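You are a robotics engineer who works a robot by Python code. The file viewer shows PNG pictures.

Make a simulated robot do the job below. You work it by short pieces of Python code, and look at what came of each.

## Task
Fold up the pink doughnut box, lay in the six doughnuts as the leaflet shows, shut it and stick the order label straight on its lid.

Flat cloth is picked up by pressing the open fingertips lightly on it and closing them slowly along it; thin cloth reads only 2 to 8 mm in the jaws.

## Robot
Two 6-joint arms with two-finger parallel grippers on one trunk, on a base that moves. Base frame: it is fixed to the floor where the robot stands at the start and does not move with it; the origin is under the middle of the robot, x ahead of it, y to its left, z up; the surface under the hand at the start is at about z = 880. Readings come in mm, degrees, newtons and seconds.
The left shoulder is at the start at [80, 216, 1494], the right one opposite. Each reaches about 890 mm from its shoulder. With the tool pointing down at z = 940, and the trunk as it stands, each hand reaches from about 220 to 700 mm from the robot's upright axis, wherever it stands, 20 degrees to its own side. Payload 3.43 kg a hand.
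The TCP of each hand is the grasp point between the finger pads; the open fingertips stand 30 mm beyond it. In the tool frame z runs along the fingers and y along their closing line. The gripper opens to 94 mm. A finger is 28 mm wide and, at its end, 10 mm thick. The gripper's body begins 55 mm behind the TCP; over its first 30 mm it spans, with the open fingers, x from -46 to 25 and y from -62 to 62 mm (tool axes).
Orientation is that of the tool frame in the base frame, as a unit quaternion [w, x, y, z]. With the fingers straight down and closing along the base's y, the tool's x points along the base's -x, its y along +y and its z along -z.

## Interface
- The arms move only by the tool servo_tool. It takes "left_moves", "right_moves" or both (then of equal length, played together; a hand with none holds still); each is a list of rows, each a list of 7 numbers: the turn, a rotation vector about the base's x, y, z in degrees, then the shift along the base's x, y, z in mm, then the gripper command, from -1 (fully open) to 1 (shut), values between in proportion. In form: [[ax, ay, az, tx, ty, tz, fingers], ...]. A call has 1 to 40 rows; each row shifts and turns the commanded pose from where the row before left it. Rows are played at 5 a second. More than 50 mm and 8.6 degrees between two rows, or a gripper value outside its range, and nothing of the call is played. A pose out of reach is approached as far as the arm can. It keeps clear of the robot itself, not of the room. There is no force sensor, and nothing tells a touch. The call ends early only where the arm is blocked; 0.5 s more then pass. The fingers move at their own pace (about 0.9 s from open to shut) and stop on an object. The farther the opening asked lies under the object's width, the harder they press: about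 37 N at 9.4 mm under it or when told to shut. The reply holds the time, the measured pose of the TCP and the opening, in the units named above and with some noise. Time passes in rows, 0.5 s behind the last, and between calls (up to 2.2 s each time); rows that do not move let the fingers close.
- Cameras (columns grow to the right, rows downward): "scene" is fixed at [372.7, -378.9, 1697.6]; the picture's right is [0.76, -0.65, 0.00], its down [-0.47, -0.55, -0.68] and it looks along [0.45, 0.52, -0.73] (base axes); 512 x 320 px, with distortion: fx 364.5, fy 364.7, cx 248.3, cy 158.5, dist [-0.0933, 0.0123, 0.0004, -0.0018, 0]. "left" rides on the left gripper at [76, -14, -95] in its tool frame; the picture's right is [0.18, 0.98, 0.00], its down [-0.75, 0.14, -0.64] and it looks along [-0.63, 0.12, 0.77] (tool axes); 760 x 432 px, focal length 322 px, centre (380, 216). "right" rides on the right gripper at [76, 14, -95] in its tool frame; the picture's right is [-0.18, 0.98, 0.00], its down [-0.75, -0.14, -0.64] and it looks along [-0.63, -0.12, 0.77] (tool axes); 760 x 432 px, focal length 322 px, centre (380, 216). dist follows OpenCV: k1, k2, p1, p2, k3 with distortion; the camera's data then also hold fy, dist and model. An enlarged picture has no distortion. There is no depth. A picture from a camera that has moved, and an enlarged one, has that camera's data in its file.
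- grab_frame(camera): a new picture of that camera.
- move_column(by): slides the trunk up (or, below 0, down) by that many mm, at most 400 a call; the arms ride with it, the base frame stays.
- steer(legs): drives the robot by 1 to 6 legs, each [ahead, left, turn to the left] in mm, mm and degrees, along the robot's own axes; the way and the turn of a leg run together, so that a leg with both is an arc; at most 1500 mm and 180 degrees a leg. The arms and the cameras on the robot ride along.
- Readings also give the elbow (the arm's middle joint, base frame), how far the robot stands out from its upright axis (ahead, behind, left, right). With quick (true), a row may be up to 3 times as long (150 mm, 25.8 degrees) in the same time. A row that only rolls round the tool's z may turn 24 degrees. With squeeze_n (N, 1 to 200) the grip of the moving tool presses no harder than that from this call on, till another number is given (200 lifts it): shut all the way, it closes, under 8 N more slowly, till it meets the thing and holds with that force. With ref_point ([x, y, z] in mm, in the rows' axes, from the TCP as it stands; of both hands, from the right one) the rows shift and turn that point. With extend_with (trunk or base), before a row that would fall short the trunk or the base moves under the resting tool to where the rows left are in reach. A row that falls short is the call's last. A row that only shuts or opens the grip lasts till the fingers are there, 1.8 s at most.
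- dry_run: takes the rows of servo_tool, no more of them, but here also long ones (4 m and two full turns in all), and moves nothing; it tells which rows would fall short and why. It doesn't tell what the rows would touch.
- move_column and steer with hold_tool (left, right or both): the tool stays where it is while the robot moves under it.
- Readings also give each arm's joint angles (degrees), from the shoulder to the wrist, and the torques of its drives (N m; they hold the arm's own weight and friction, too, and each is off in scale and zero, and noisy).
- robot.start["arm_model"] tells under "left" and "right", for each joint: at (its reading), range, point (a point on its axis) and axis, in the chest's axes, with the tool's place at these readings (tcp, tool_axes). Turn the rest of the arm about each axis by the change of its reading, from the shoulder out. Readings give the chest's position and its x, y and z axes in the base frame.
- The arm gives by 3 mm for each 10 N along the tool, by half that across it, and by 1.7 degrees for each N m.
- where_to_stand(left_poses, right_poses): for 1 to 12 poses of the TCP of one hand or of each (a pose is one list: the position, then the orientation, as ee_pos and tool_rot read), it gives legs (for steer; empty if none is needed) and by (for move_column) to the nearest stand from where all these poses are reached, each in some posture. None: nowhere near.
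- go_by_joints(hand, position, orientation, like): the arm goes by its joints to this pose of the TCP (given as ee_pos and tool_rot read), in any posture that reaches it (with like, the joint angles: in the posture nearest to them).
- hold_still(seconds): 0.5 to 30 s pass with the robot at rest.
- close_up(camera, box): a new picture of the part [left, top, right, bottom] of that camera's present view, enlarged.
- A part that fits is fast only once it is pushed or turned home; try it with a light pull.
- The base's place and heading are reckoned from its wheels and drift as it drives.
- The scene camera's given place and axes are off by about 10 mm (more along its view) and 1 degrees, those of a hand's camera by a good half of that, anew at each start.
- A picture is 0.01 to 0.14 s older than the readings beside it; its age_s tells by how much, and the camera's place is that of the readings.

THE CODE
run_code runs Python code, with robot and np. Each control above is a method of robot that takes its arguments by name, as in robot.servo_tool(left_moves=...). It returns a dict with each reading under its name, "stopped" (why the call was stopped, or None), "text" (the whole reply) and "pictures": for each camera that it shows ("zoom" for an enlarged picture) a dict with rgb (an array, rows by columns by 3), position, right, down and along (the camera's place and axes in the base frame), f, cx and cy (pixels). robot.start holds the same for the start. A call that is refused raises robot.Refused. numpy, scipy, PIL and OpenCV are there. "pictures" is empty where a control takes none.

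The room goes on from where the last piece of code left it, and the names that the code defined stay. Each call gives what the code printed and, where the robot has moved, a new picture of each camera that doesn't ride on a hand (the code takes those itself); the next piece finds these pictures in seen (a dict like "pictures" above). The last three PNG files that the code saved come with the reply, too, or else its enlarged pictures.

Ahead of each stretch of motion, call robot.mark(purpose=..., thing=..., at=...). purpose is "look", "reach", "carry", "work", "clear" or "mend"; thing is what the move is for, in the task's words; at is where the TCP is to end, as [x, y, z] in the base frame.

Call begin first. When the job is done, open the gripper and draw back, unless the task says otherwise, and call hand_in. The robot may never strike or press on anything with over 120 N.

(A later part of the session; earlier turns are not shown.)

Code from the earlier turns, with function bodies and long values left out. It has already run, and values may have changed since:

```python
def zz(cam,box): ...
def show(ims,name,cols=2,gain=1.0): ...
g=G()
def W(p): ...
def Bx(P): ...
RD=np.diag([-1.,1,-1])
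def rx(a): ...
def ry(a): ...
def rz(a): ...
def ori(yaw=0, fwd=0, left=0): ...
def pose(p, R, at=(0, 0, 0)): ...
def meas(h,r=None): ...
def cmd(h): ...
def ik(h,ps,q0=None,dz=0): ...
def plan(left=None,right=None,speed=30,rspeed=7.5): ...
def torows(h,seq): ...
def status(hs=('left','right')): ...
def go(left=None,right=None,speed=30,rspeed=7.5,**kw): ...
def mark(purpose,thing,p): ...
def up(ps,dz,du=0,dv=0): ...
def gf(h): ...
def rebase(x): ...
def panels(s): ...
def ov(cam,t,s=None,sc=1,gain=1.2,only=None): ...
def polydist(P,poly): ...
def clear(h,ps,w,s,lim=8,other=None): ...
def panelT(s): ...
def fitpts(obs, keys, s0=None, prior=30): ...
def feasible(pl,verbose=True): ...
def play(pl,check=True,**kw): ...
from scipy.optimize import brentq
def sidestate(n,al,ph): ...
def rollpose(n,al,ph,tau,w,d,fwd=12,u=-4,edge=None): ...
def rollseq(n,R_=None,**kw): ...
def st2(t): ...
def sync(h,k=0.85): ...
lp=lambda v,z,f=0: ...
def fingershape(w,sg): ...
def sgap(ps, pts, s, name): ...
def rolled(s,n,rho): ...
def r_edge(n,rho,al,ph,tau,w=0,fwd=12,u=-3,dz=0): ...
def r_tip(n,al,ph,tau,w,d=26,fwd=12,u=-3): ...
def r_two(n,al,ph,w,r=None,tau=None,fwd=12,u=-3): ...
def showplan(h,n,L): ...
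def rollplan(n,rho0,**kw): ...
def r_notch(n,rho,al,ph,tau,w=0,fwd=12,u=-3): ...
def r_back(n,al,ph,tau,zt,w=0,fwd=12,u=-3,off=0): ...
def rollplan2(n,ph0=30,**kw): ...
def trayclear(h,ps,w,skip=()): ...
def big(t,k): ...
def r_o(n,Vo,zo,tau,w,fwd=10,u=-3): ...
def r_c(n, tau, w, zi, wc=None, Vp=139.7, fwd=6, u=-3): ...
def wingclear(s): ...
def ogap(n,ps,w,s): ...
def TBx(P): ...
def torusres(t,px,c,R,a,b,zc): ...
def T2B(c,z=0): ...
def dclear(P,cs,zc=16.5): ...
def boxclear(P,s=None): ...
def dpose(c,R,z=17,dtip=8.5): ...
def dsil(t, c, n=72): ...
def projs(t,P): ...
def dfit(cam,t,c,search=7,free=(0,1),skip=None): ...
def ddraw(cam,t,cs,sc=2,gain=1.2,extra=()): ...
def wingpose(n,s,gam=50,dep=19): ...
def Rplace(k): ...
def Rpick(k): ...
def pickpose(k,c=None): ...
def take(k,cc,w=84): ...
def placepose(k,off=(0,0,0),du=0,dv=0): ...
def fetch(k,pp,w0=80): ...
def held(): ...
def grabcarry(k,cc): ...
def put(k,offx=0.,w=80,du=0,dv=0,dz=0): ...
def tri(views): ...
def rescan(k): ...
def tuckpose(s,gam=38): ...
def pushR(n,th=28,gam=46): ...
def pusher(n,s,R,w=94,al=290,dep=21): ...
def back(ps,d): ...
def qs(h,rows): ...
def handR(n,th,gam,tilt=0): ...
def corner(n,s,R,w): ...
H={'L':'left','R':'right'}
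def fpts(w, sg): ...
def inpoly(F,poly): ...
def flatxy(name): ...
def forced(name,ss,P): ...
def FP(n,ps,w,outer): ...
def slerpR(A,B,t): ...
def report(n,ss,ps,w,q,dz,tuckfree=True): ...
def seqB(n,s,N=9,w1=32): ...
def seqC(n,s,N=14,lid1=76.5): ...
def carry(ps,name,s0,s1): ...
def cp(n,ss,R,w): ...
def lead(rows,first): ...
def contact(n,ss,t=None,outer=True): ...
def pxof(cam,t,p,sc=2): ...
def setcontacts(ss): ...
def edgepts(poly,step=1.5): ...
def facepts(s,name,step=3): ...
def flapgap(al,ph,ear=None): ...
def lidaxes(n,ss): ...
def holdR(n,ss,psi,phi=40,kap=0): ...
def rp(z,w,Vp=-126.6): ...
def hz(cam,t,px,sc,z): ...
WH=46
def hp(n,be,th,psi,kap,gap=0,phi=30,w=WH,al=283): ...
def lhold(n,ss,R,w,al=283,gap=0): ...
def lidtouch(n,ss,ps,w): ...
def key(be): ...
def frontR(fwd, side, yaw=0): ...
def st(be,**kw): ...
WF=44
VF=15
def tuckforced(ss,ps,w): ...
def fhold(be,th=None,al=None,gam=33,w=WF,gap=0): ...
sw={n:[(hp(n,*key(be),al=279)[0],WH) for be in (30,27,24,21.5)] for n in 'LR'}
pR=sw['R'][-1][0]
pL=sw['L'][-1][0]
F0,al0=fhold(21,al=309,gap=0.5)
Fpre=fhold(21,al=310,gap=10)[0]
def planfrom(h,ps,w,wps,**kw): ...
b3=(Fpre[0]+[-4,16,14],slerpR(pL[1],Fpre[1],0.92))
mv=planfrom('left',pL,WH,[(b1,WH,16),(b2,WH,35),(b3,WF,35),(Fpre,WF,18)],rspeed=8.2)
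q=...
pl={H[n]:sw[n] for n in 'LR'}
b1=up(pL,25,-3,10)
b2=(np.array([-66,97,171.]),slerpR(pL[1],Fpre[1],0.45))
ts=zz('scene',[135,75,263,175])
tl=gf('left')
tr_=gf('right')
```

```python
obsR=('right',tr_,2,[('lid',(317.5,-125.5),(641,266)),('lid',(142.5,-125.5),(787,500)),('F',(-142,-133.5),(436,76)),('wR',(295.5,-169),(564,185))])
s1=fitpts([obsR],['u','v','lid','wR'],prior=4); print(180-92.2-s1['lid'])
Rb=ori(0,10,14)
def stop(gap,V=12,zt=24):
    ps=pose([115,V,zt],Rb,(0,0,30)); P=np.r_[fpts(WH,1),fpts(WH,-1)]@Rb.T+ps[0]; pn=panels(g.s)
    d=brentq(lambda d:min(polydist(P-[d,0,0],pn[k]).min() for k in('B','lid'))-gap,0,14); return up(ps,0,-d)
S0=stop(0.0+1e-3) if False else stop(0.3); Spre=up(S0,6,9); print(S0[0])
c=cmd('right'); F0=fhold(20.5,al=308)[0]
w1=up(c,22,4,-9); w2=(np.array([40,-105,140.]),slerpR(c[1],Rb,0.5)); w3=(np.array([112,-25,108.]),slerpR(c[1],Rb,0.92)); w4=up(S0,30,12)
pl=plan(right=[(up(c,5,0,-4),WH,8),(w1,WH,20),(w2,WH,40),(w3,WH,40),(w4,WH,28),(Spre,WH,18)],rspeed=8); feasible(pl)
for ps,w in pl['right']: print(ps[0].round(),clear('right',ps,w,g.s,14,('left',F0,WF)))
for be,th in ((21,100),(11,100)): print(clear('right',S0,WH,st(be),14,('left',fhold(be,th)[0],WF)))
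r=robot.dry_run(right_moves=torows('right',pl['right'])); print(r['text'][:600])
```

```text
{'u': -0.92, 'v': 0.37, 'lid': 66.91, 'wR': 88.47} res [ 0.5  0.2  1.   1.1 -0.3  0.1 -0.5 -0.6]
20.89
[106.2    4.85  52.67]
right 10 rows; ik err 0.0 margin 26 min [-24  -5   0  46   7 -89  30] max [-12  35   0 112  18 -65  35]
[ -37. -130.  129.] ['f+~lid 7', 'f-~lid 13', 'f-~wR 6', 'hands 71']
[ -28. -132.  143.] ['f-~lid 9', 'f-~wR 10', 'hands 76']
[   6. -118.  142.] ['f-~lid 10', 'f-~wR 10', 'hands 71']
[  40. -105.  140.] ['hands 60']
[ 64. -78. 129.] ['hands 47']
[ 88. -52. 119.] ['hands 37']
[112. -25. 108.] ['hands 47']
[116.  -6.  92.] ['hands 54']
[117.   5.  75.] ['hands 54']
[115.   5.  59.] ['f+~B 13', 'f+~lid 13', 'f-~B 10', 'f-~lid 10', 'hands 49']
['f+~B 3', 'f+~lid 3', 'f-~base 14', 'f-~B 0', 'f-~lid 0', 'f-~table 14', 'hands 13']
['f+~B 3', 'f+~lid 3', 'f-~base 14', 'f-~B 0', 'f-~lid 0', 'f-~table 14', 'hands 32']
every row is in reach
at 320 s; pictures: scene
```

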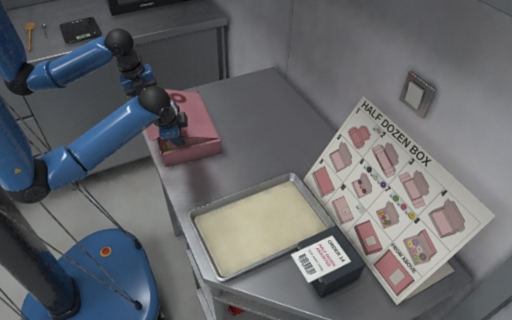

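```python
rebase([-0.9,0.3,0]); g.s['lid']=67.0
Rb=ry(-7)@rx(32)@RD; WS=26
def stop(gap,V=24,zt=24):
    ps=pose([115,V,zt],Rb,(0,0,30)); P=np.r_[fpts(WS,1),fpts(WS,-1)]@Rb.T+ps[0]; pn=panels(g.s)
    d=brentq(lambda d:min(polydist(P-[d,0,0],pn[k]).min() for k in('B','lid'))-gap,0,13); return up(ps,0,-d)
S0=stop(0.3); Spre=up(S0,5,9); print(S0[0],ik('right',S0)[0].round())
c=cmd('right'); F0=fhold(20.7,al=308)[0]
w1=up(c,22,4,-9); w2=(np.array([40,-108,138.]),slerpR(c[1],Rb,0.5)); w3=(np.array([112,-30,106.]),slerpR(c[1],Rb,0.92)); w4=up(S0,30,13,-6)
pl=plan(right=[(up(c,5,0,-4),WH,8),(w1,WH,20),(w2,40,40),(w3,WS,40),(w4,WS,28),(Spre,WS,18)],rspeed=8); feasible(pl)
for ps,w in pl['right']: print(ps[0].round(),clear('right',ps,w,g.s,14,('left',F0,WF)))
for be,th in ((21,100),(11,100)): print(clear('right',S0,WS,st(be),14,('left',fhold(be,th)[0],WF)))
print(clear('right',S0,WS,st(0),14,('left',(np.array([-60,15,86.]),frontR(10,1)),10)))
show([ts],'a.png',1)
```

```text
[104.8    8.1   49.25] [-19.  31.   0.  47.  30. -60.  12.]
right 10 rows; ik err 0.0 margin 28 min [-18  -5   0  44  18 -87  12] max [-10  33   0 112  30 -60  35]
[ -36. -130.  129.] ['f+~lid 8', 'f-~lid 13', 'f-~wR 7', 'hands 71']
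[ -27. -132.  143.] ['f-~lid 9', 'f-~wR 9', 'hands 77']
[   9. -119.  140.] ['f-~lid 8', 'f-~wR 9', 'hands 81']
[  43. -105.  137.] ['hands 80']
[ 67. -79. 126.] ['hands 69']
[ 91. -52. 115.] ['hands 66']
[113. -27. 103.] ['hands 65']
[116.  -7.  87.] ['hands 63']
[116.   4.  70.] ['hands 66']
[114.   8.  54.] ['f+~B 10', 'f+~lid 10', 'f-~B 10', 'f-~lid 10', 'body~B 14', 'body~lid 12', 'hands 59']
['f+~B 0', 'f+~lid 0', 'f-~base 10', 'f-~B 0', 'f-~lid 0', 'f-~table 10', 'body~B 10', 'body~lid 4', 'hands 26']
['f+~B 0', 'f+~lid 0', 'f-~base 10', 'f-~B 0', 'f-~lid 0', 'f-~table 10', 'body~B 10', 'body~lid 7', 'hands 44']
['f+~B 0', 'f+~lid 0', 'f-~base 10', 'f-~B 0', 'f-~lid 0', 'f-~table 10', 'body~B 10', 'body~lid 9', 'hands 11']
at 320 s; pictures: a.png
```

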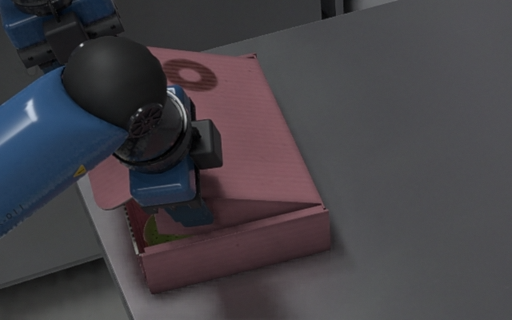

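```python
Rb=rz(-1.2)@ry(-7)@rx(28)@RD; WS=24
S0=stop(0.3,22,31); Spre=up(S0,4,8); print(S0[0],clear('right',S0,WS,g.s,14,('left',fhold(21,100)[0],WF)))
mark('reach','lid of the doughnut box',F0[0])
go(left=[(F0,WF,6)])
w2=(np.array([40,-108,140.]),slerpR(c[1],Rb,0.5)); w3=(np.array([112,-30,108.]),slerpR(c[1],Rb,0.92)); w4=up(S0,28,13,-6)
mark('reach','back wall of the doughnut box',S0[0])
go(right=[(up(c,5,0,-4),WH,8),(w1,WH,20),(w2,40,40),(w3,WS,40),(w4,WS,28),(Spre,WS,18)],rspeed=8); status(['left']); print(sync('right'))
ts=zz('scene',[135,75,263,175]); tl=gf('left'); tr_=gf('right')
show([ov('scene',ts,sc=2,gain=1.4)],'a.png',1); show([ov('left',tl,sc=2)],'b.png',1,1.0); show([ov('right',tr_,sc=2)],'c.png',1,1.0)
```

```text
[104.3    7.99  57.29] ['f+~B 1', 'f+~lid 1', 'f-~B -0', 'f-~lid -0', 'hands 23']
left tcp [-94.6  14.1 139.3] err [ 0.3 -0.9  1.1] rot err [-0.3 -0.1 -0.4] w 44.8 q [-24, -5, 0, 117, -3, -100, -74]
right tcp [114.4   9.1  63.5] err [2.1 1.1 2.2] rot err [0.1 0.  0.2] w 24.3 q [-20, 32, 0, 48, 24, -64, 18]
left tcp [-94.7  14.  139.4] err [ 0.2 -1.   1.2] rot err [-0.3 -0.1 -0.4] w 45.0 q [-24, -5, 0, 118, -3, -100, -74]
[1.6 0.5 2.4]
at 323 s; pictures: scene, a.png, b.png, c.png
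```

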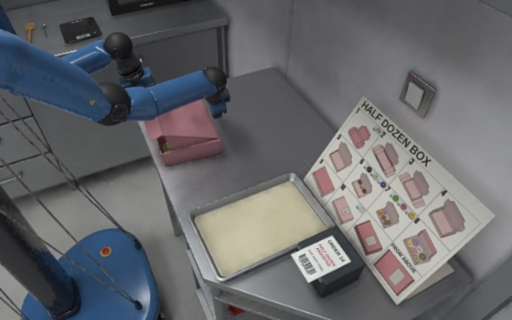

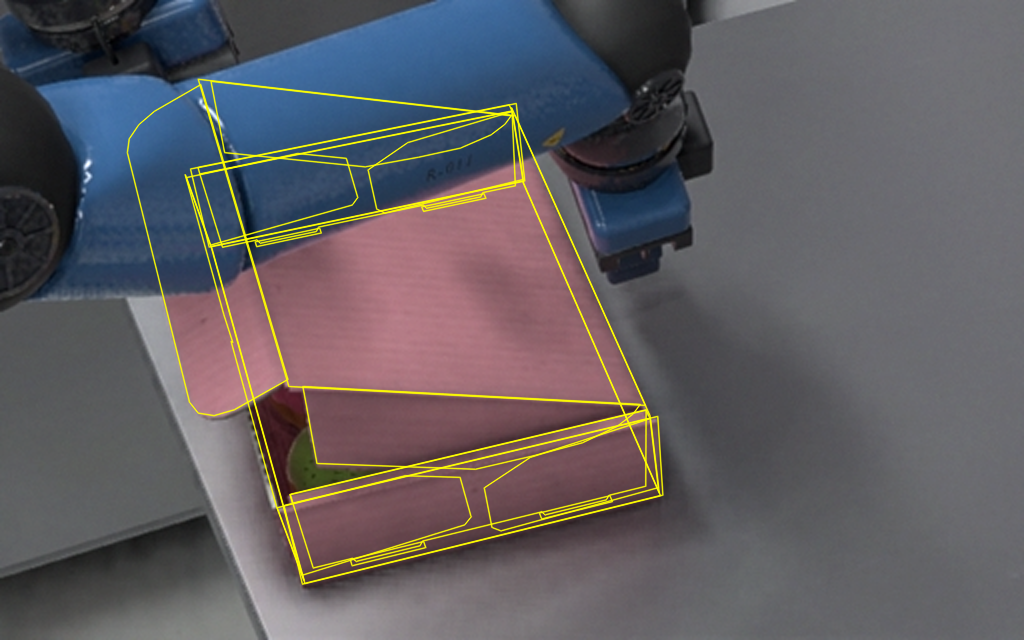

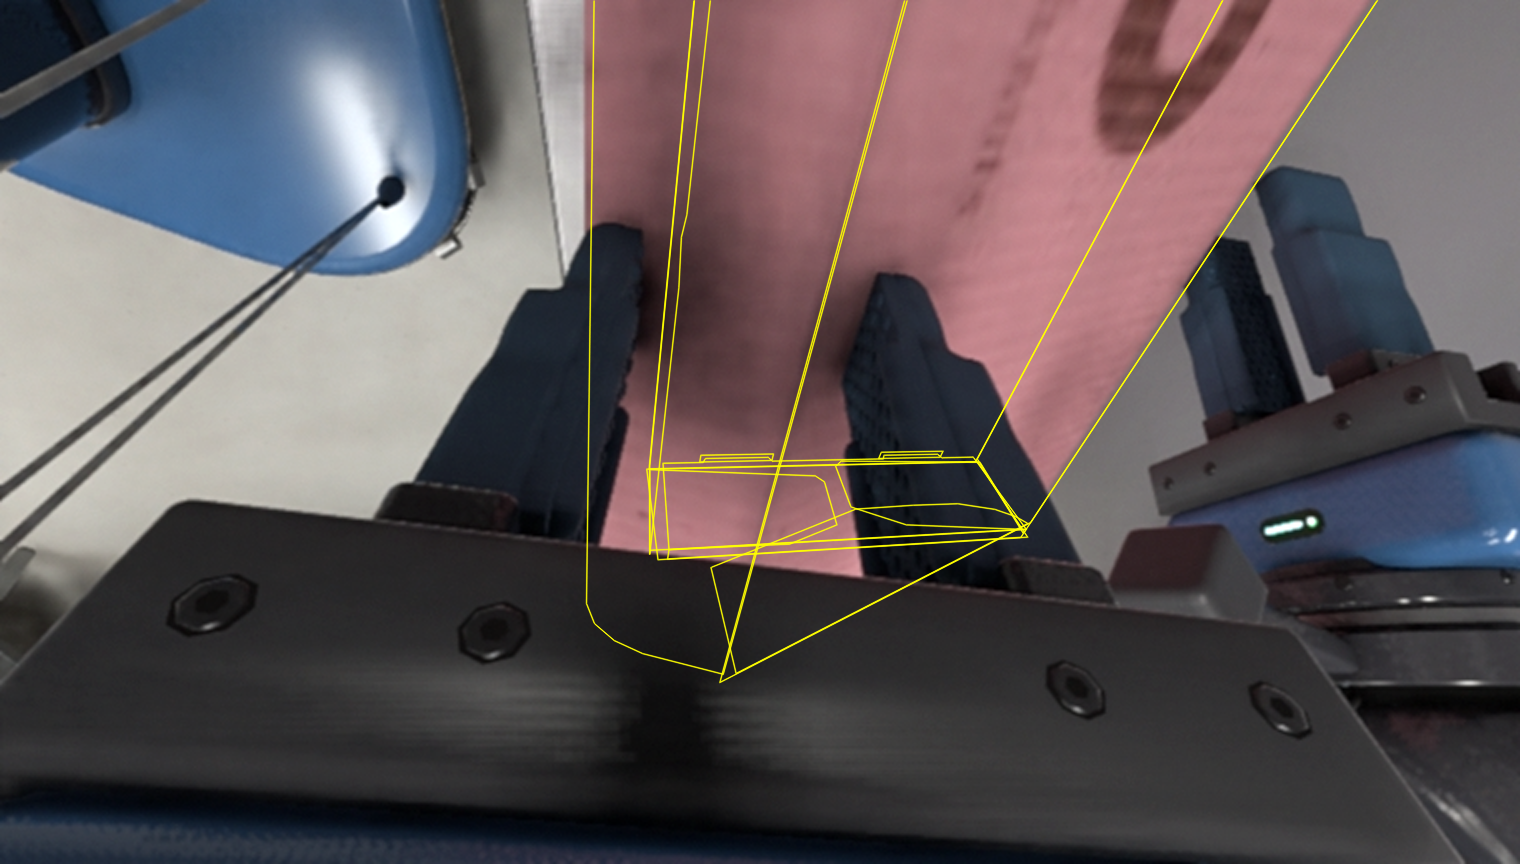

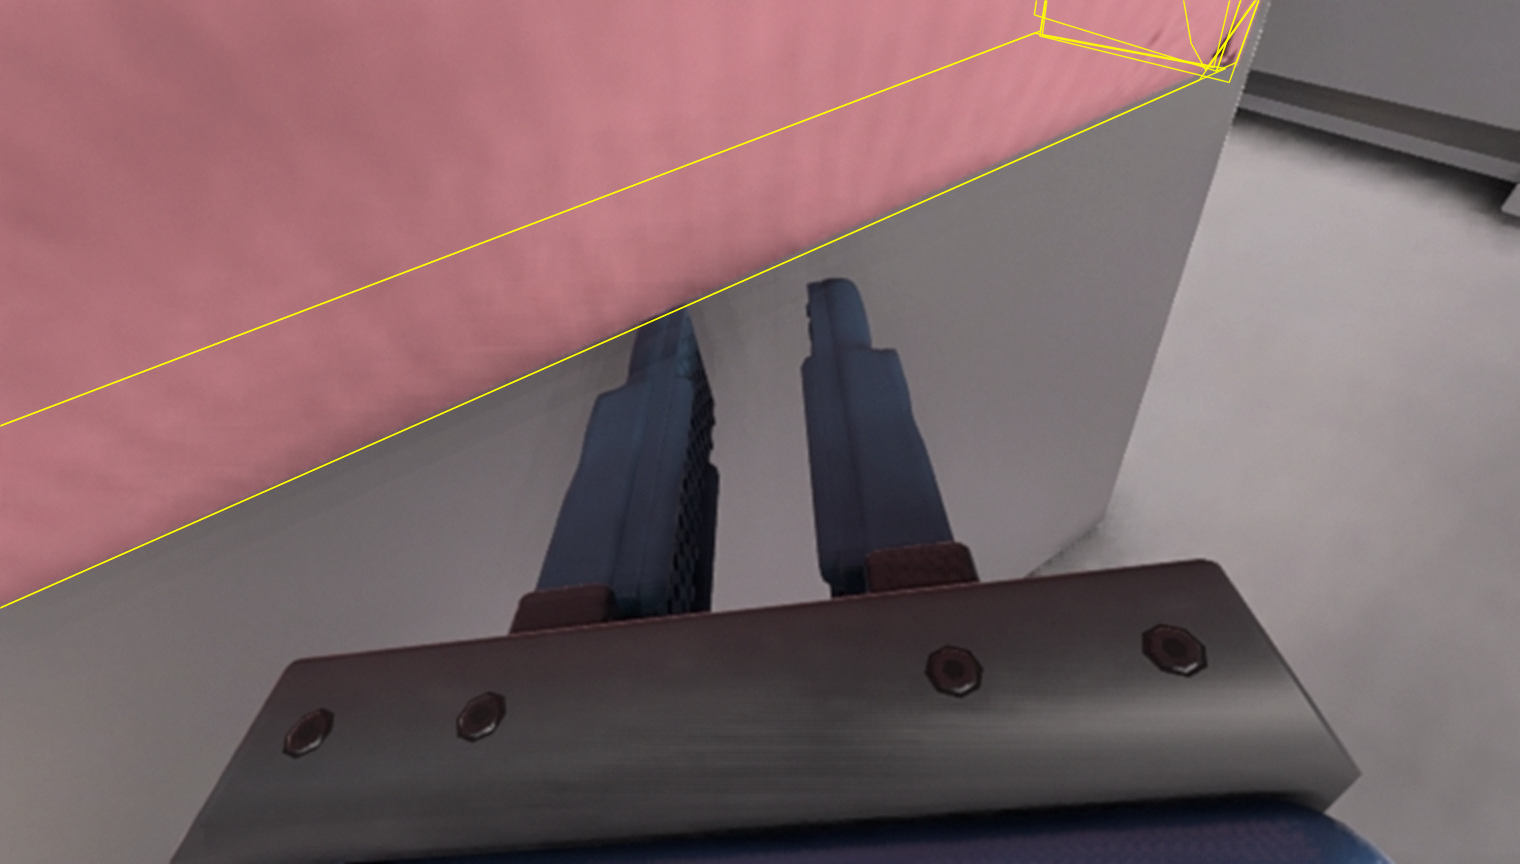

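```python
S1=up(S0,0,-1.8)
mark('work','tuck flap of the doughnut box',fhold(20.7,100)[0][0])
go(right=[(S1,WS,6)])
rows=[(fhold(20.7,al=a)[0],WF) for a in (304,299.5,295,290.5,286.5)]
play({'left':rows}); status(); g.s.update(lid=67.1,tuck=77)
ts=zz('scene',[140,100,240,170]); tl=gf('left')
show([ov('scene',ts,sc=3,gain=1.5)],'a.png',1); show([ov('left',tl,sc=2)],'b.png',1,1.0)
```

```text
right tcp [103.3   6.5  56.3] err [ 0.8 -1.5 -1. ] rot err [0.1 0.  0.2] w 24.3 q [-20, 30, 0, 51, 24, -63, 18]
left tcp [-76.8  13.7 132. ] err [-2.  -1.3  1.4] rot err [-0.   0.5 -0.3] w 45.3 q [-22, -2, 0, 113, -3, -100, -75]
right tcp [103.4   7.2  57. ] err [ 0.9 -0.8 -0.3] rot err [ 0.2 -0.2  0.3] w 24.4 q [-20, 30, 0, 51, 24, -63, 18]
at 325 s; pictures: scene, a.png, b.png
```

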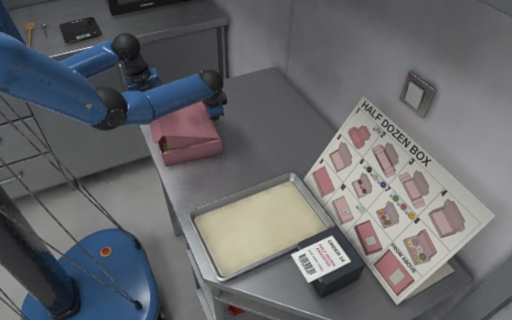

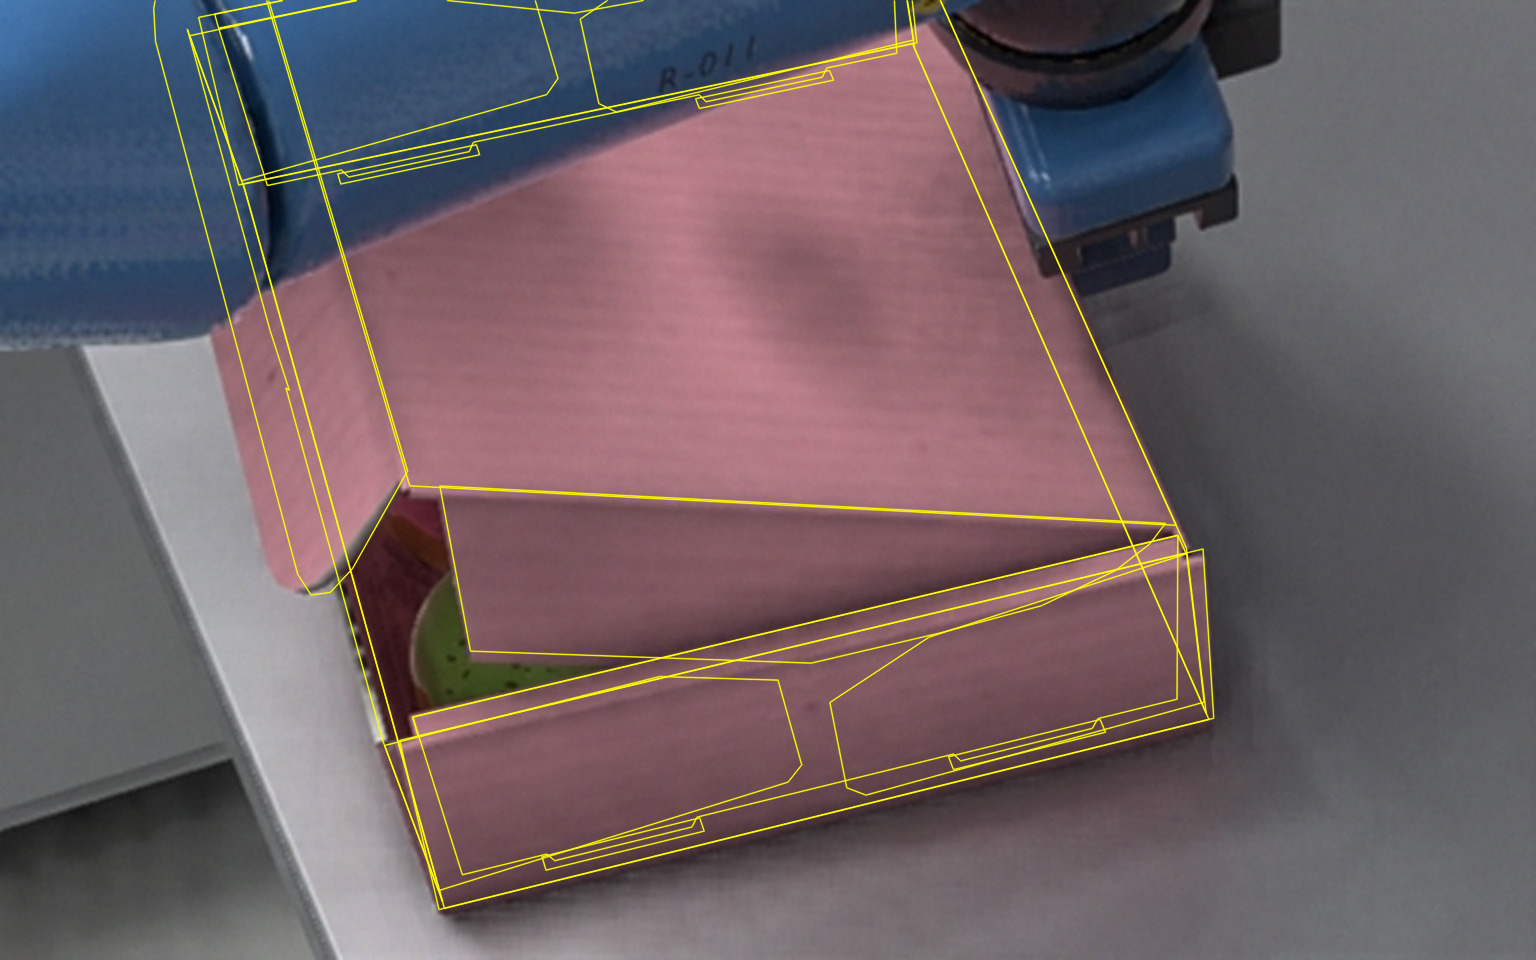

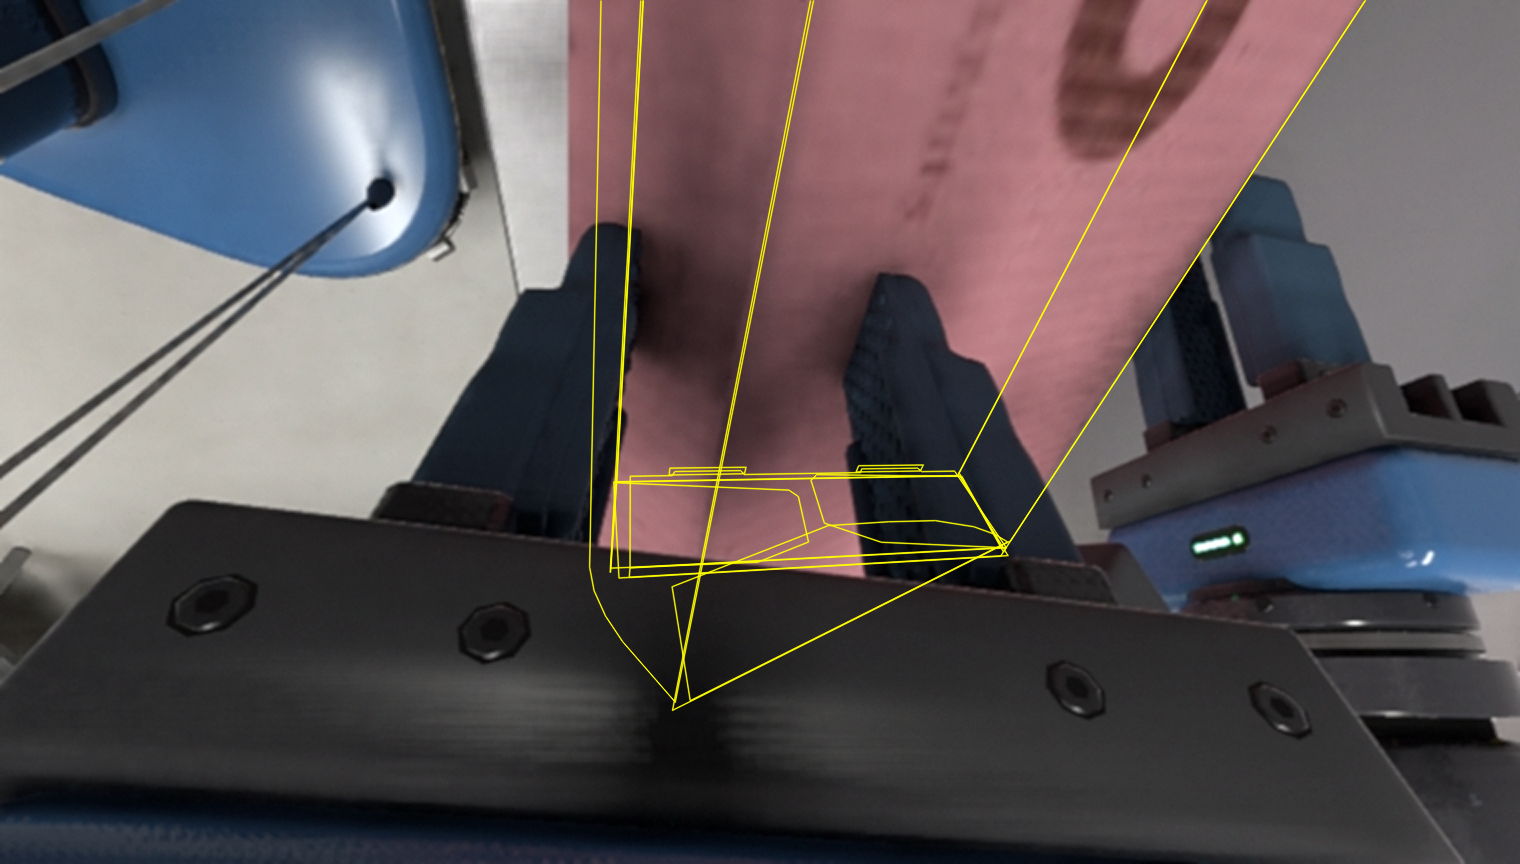

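```python
obsS=('scene',ts,3,[('tuck',(364.8,-100),(272,578)),('lid',(317.5,-125.5),(408,491)),('wR',(295.5,-169),(471,662))])
s1=fitpts([obsS],['lid','tuck'],prior=20); print(180-92.2-s1['lid'])
m=meas('left'); print(tuckforced(s1,m,45.3))
rows=[(fhold(20.7,al=a)[0],WF) for a in (282.5,278.5,275,273)]
play({'left':rows}); status(); g.s.update(lid=67.3,tuck=100)
ts=zz('scene',[140,100,240,170]); tl=gf('left')
show([ov('scene',ts,sc=3,gain=1.5)],'a.png',1); show([ov('left',tl,sc=2)],'b.png',1,1.0)
```

```text
{'lid': 67.94, 'tuck': 69.52} res [ 0.1 -0.2 -0.1  0.9  0.1 -0.7]
19.86
(66.7, [339.1, 27.3])
left tcp [-66.9  14.6 127.6] err [-4.7 -0.4  1.8] rot err [-0.1  0.8 -0.5] w 45.8 q [-22, -1, 0, 111, -3, -99, -76]
right tcp [105.5   6.   55.9] err [ 3.  -2.  -1.4] rot err [-0.1  0.1  0.1] w 24.4 q [-20, 31, 0, 50, 24, -63, 18]
at 326 s; pictures: scene, a.png, b.png
```

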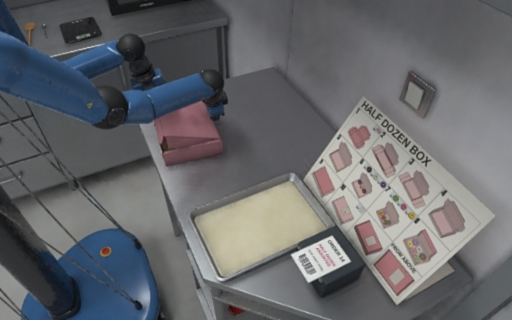

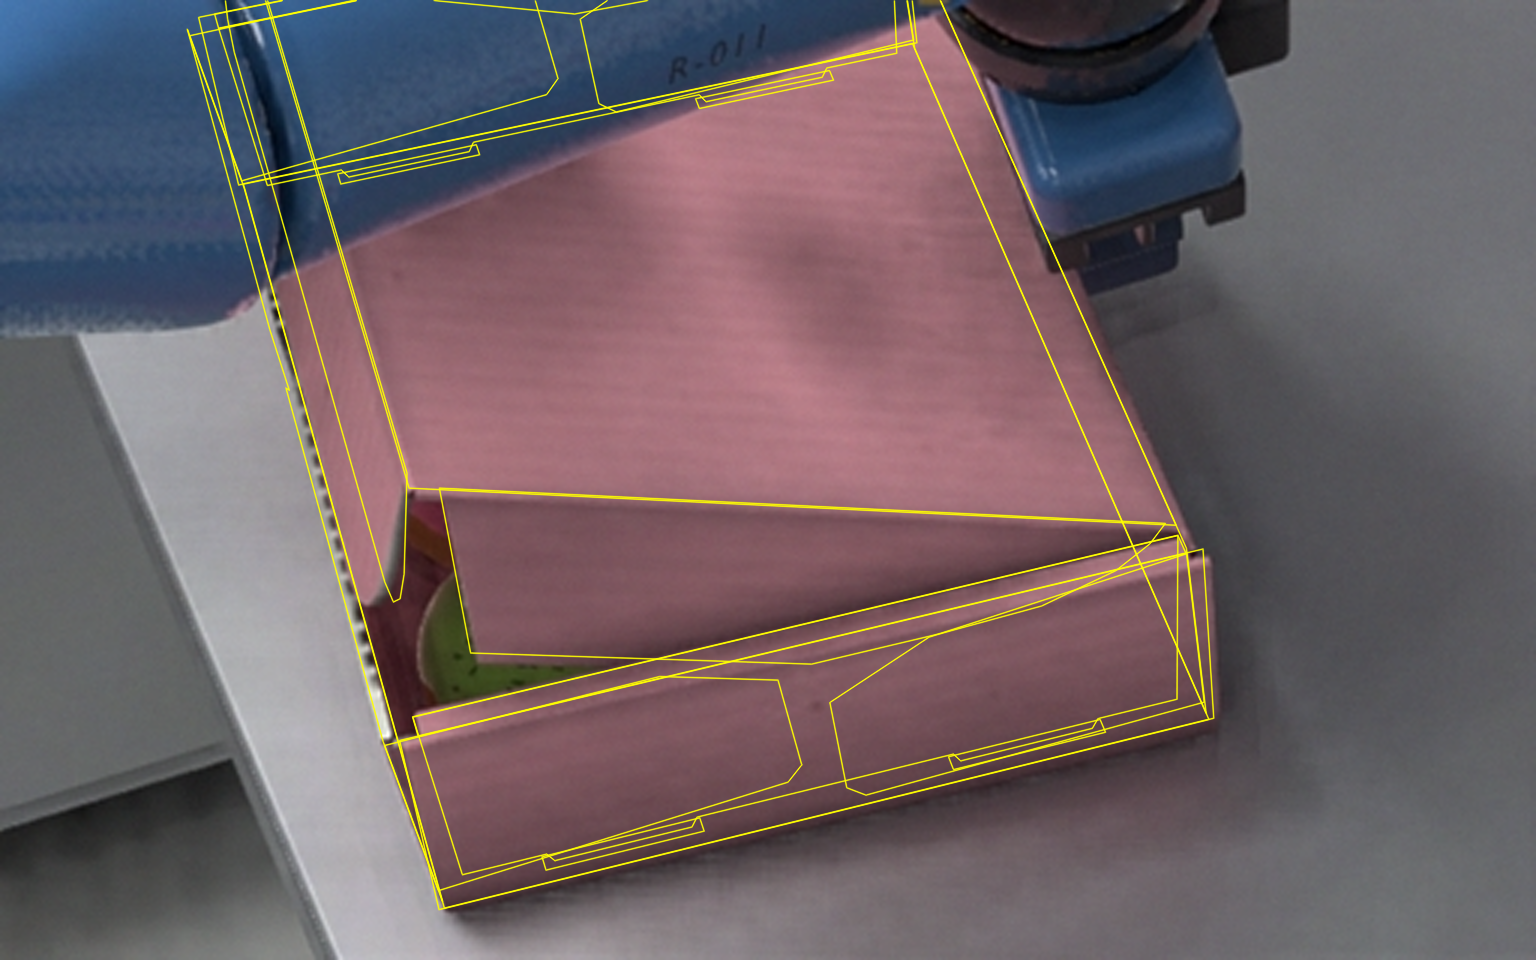

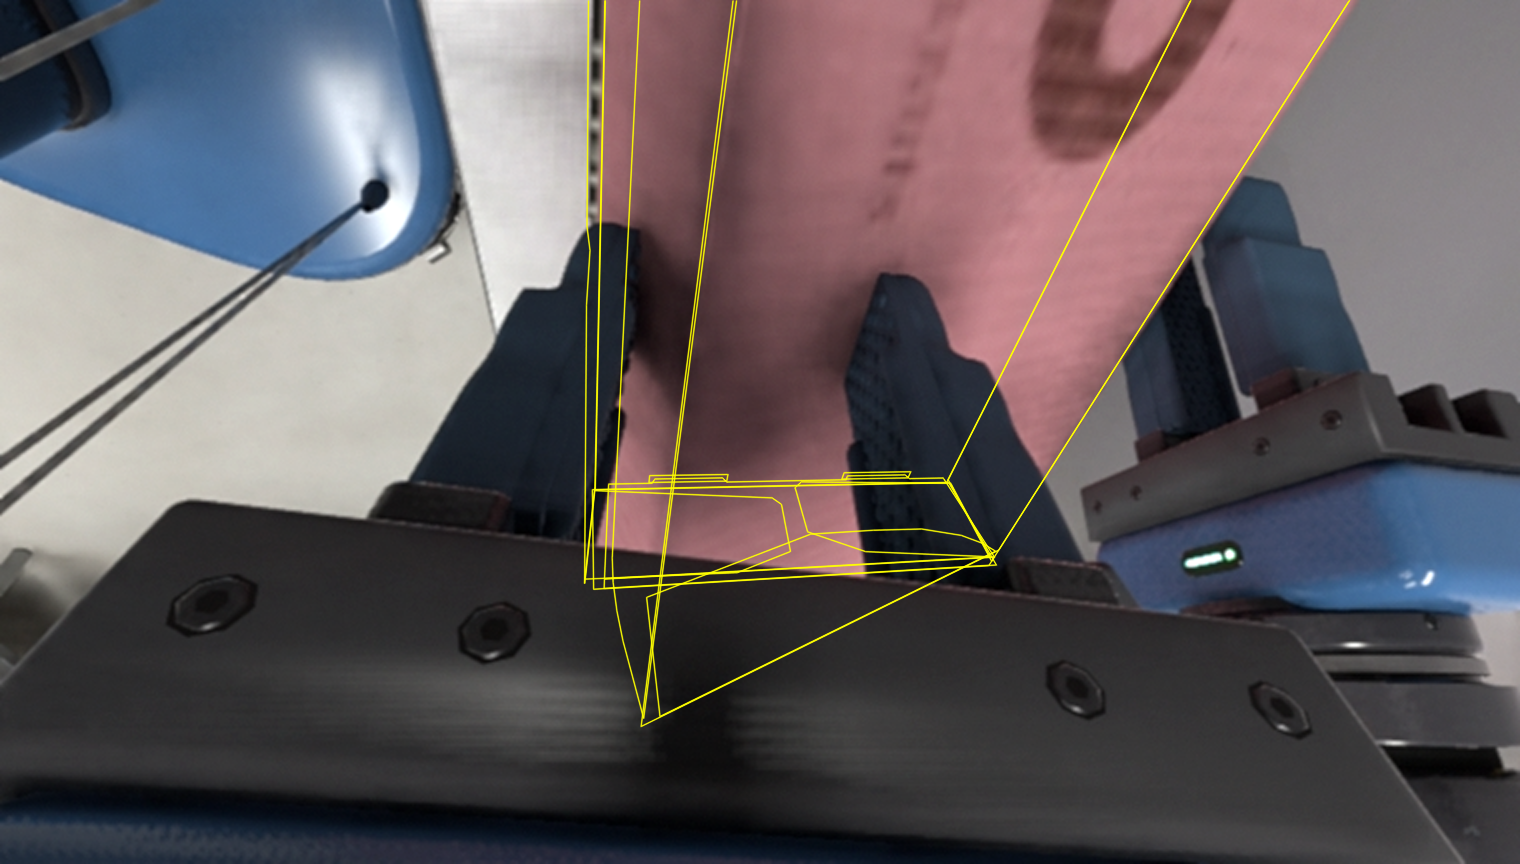

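```python
obsS=('scene',ts,3,[('tuck',(364.8,-100),(366,603)),('lid',(317.5,-125.5),(412,492)),('wR',(295.5,-169),(477,662)),('sR',(90.5,-135.7),(1220,718)),('sR',(-90.5,-135.7),(444,911))])
s1=fitpts([obsS],['u','lid','tuck'],prior=20); print(180-92.2-s1['lid'])
rows=[(fhold(be,al=a)[0],WF) for be,a in ((20.7,270.5),(20,268.5),(19,268),(18,268))]
play({'left':rows}); status(); g.s.update(lid=87.8-17.7,tuck=99)
ts=zz('scene',[148,122,188,162]); tl=zz('left',[240,0,400,130])
show([ov('scene',ts,{**g.s,'u':1.5},sc=3,gain=1.5)],'a.png',1); show([ov('left',tl,{**g.s,'u':1.5},sc=2)],'b.png',1,1.0)
```

```text
{'u': 1.19, 'lid': 68.41, 'tuck': 93.36} res [-0.  -2.1 -0.1  1.5  0.1  0.  -0.3 -0.2  0.1 -0.6]
19.39
left tcp [-64.3  14.6 118.7] err [-3.7 -0.4  1.5] rot err [-0.1  0.9 -0.5] w 45.8 q [-22, -2, 0, 110, -3, -95, -76]
right tcp [106.    5.8  56. ] err [ 3.5 -2.1 -1.3] rot err [-0.1 -0.1  0.1] w 24.9 q [-20, 31, 0, 50, 24, -63, 18]
at 327 s; pictures: scene, a.png, b.png
```

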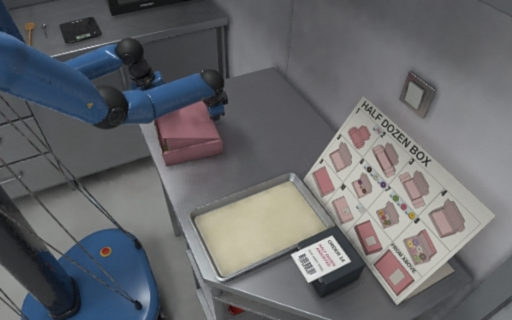

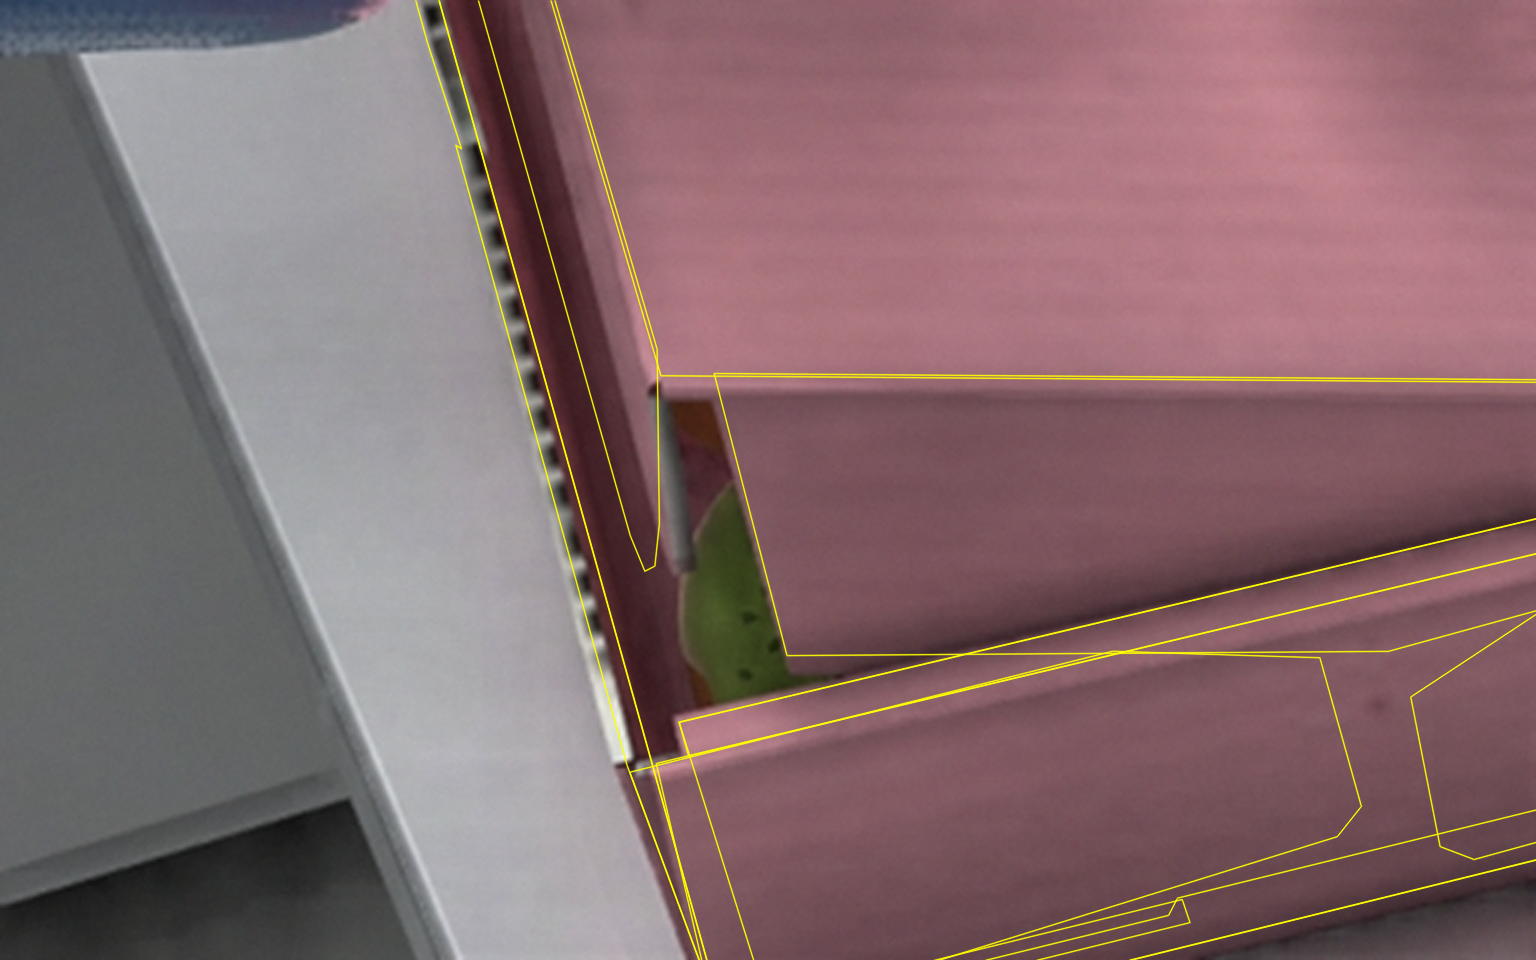

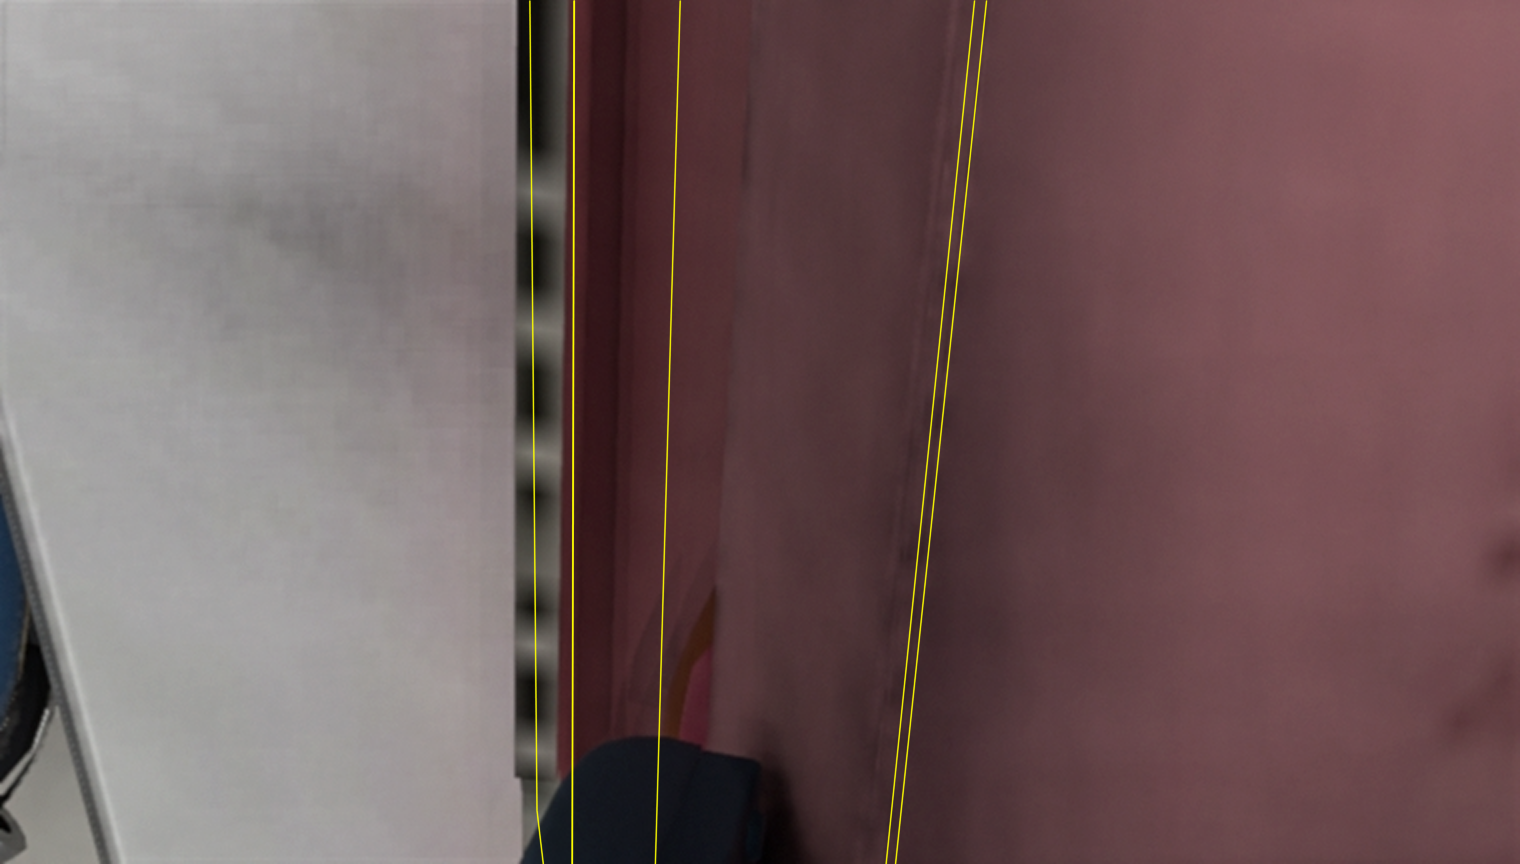

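```python
mark('work','lid of the doughnut box',fhold(0,al=287,gam=0)[0][0])
rows=[(fhold(be,al=a)[0],WF) for be,a in ((16,269.5),(14,270.5),(12.2,271.5),(10.5,272))]
play({'left':rows}); status(); g.s.update(lid=87.8-10.3,tuck=99)
ts=zz('scene',[140,100,240,170]); tl=zz('left',[240,0,400,130])
show([ov('scene',ts,{**g.s,'u':1.5},sc=3,gain=1.5)],'a.png',1); show([big(tl,2)],'b.png',1,1.3)
```

```text
left tcp [-72.9  14.3  98.4] err [-1.4 -0.7  0.3] rot err [-0.1  0.8 -0.4] w 46.0 q [-24, -8, 0, 111, -6, -82, -74]
right tcp [106.    5.8  55.9] err [ 3.5 -2.1 -1.4] rot err [-0.1  0.1  0.1] w 24.9 q [-20, 31, 0, 50, 24, -64, 18]
at 329 s; pictures: scene, a.png, b.png
```

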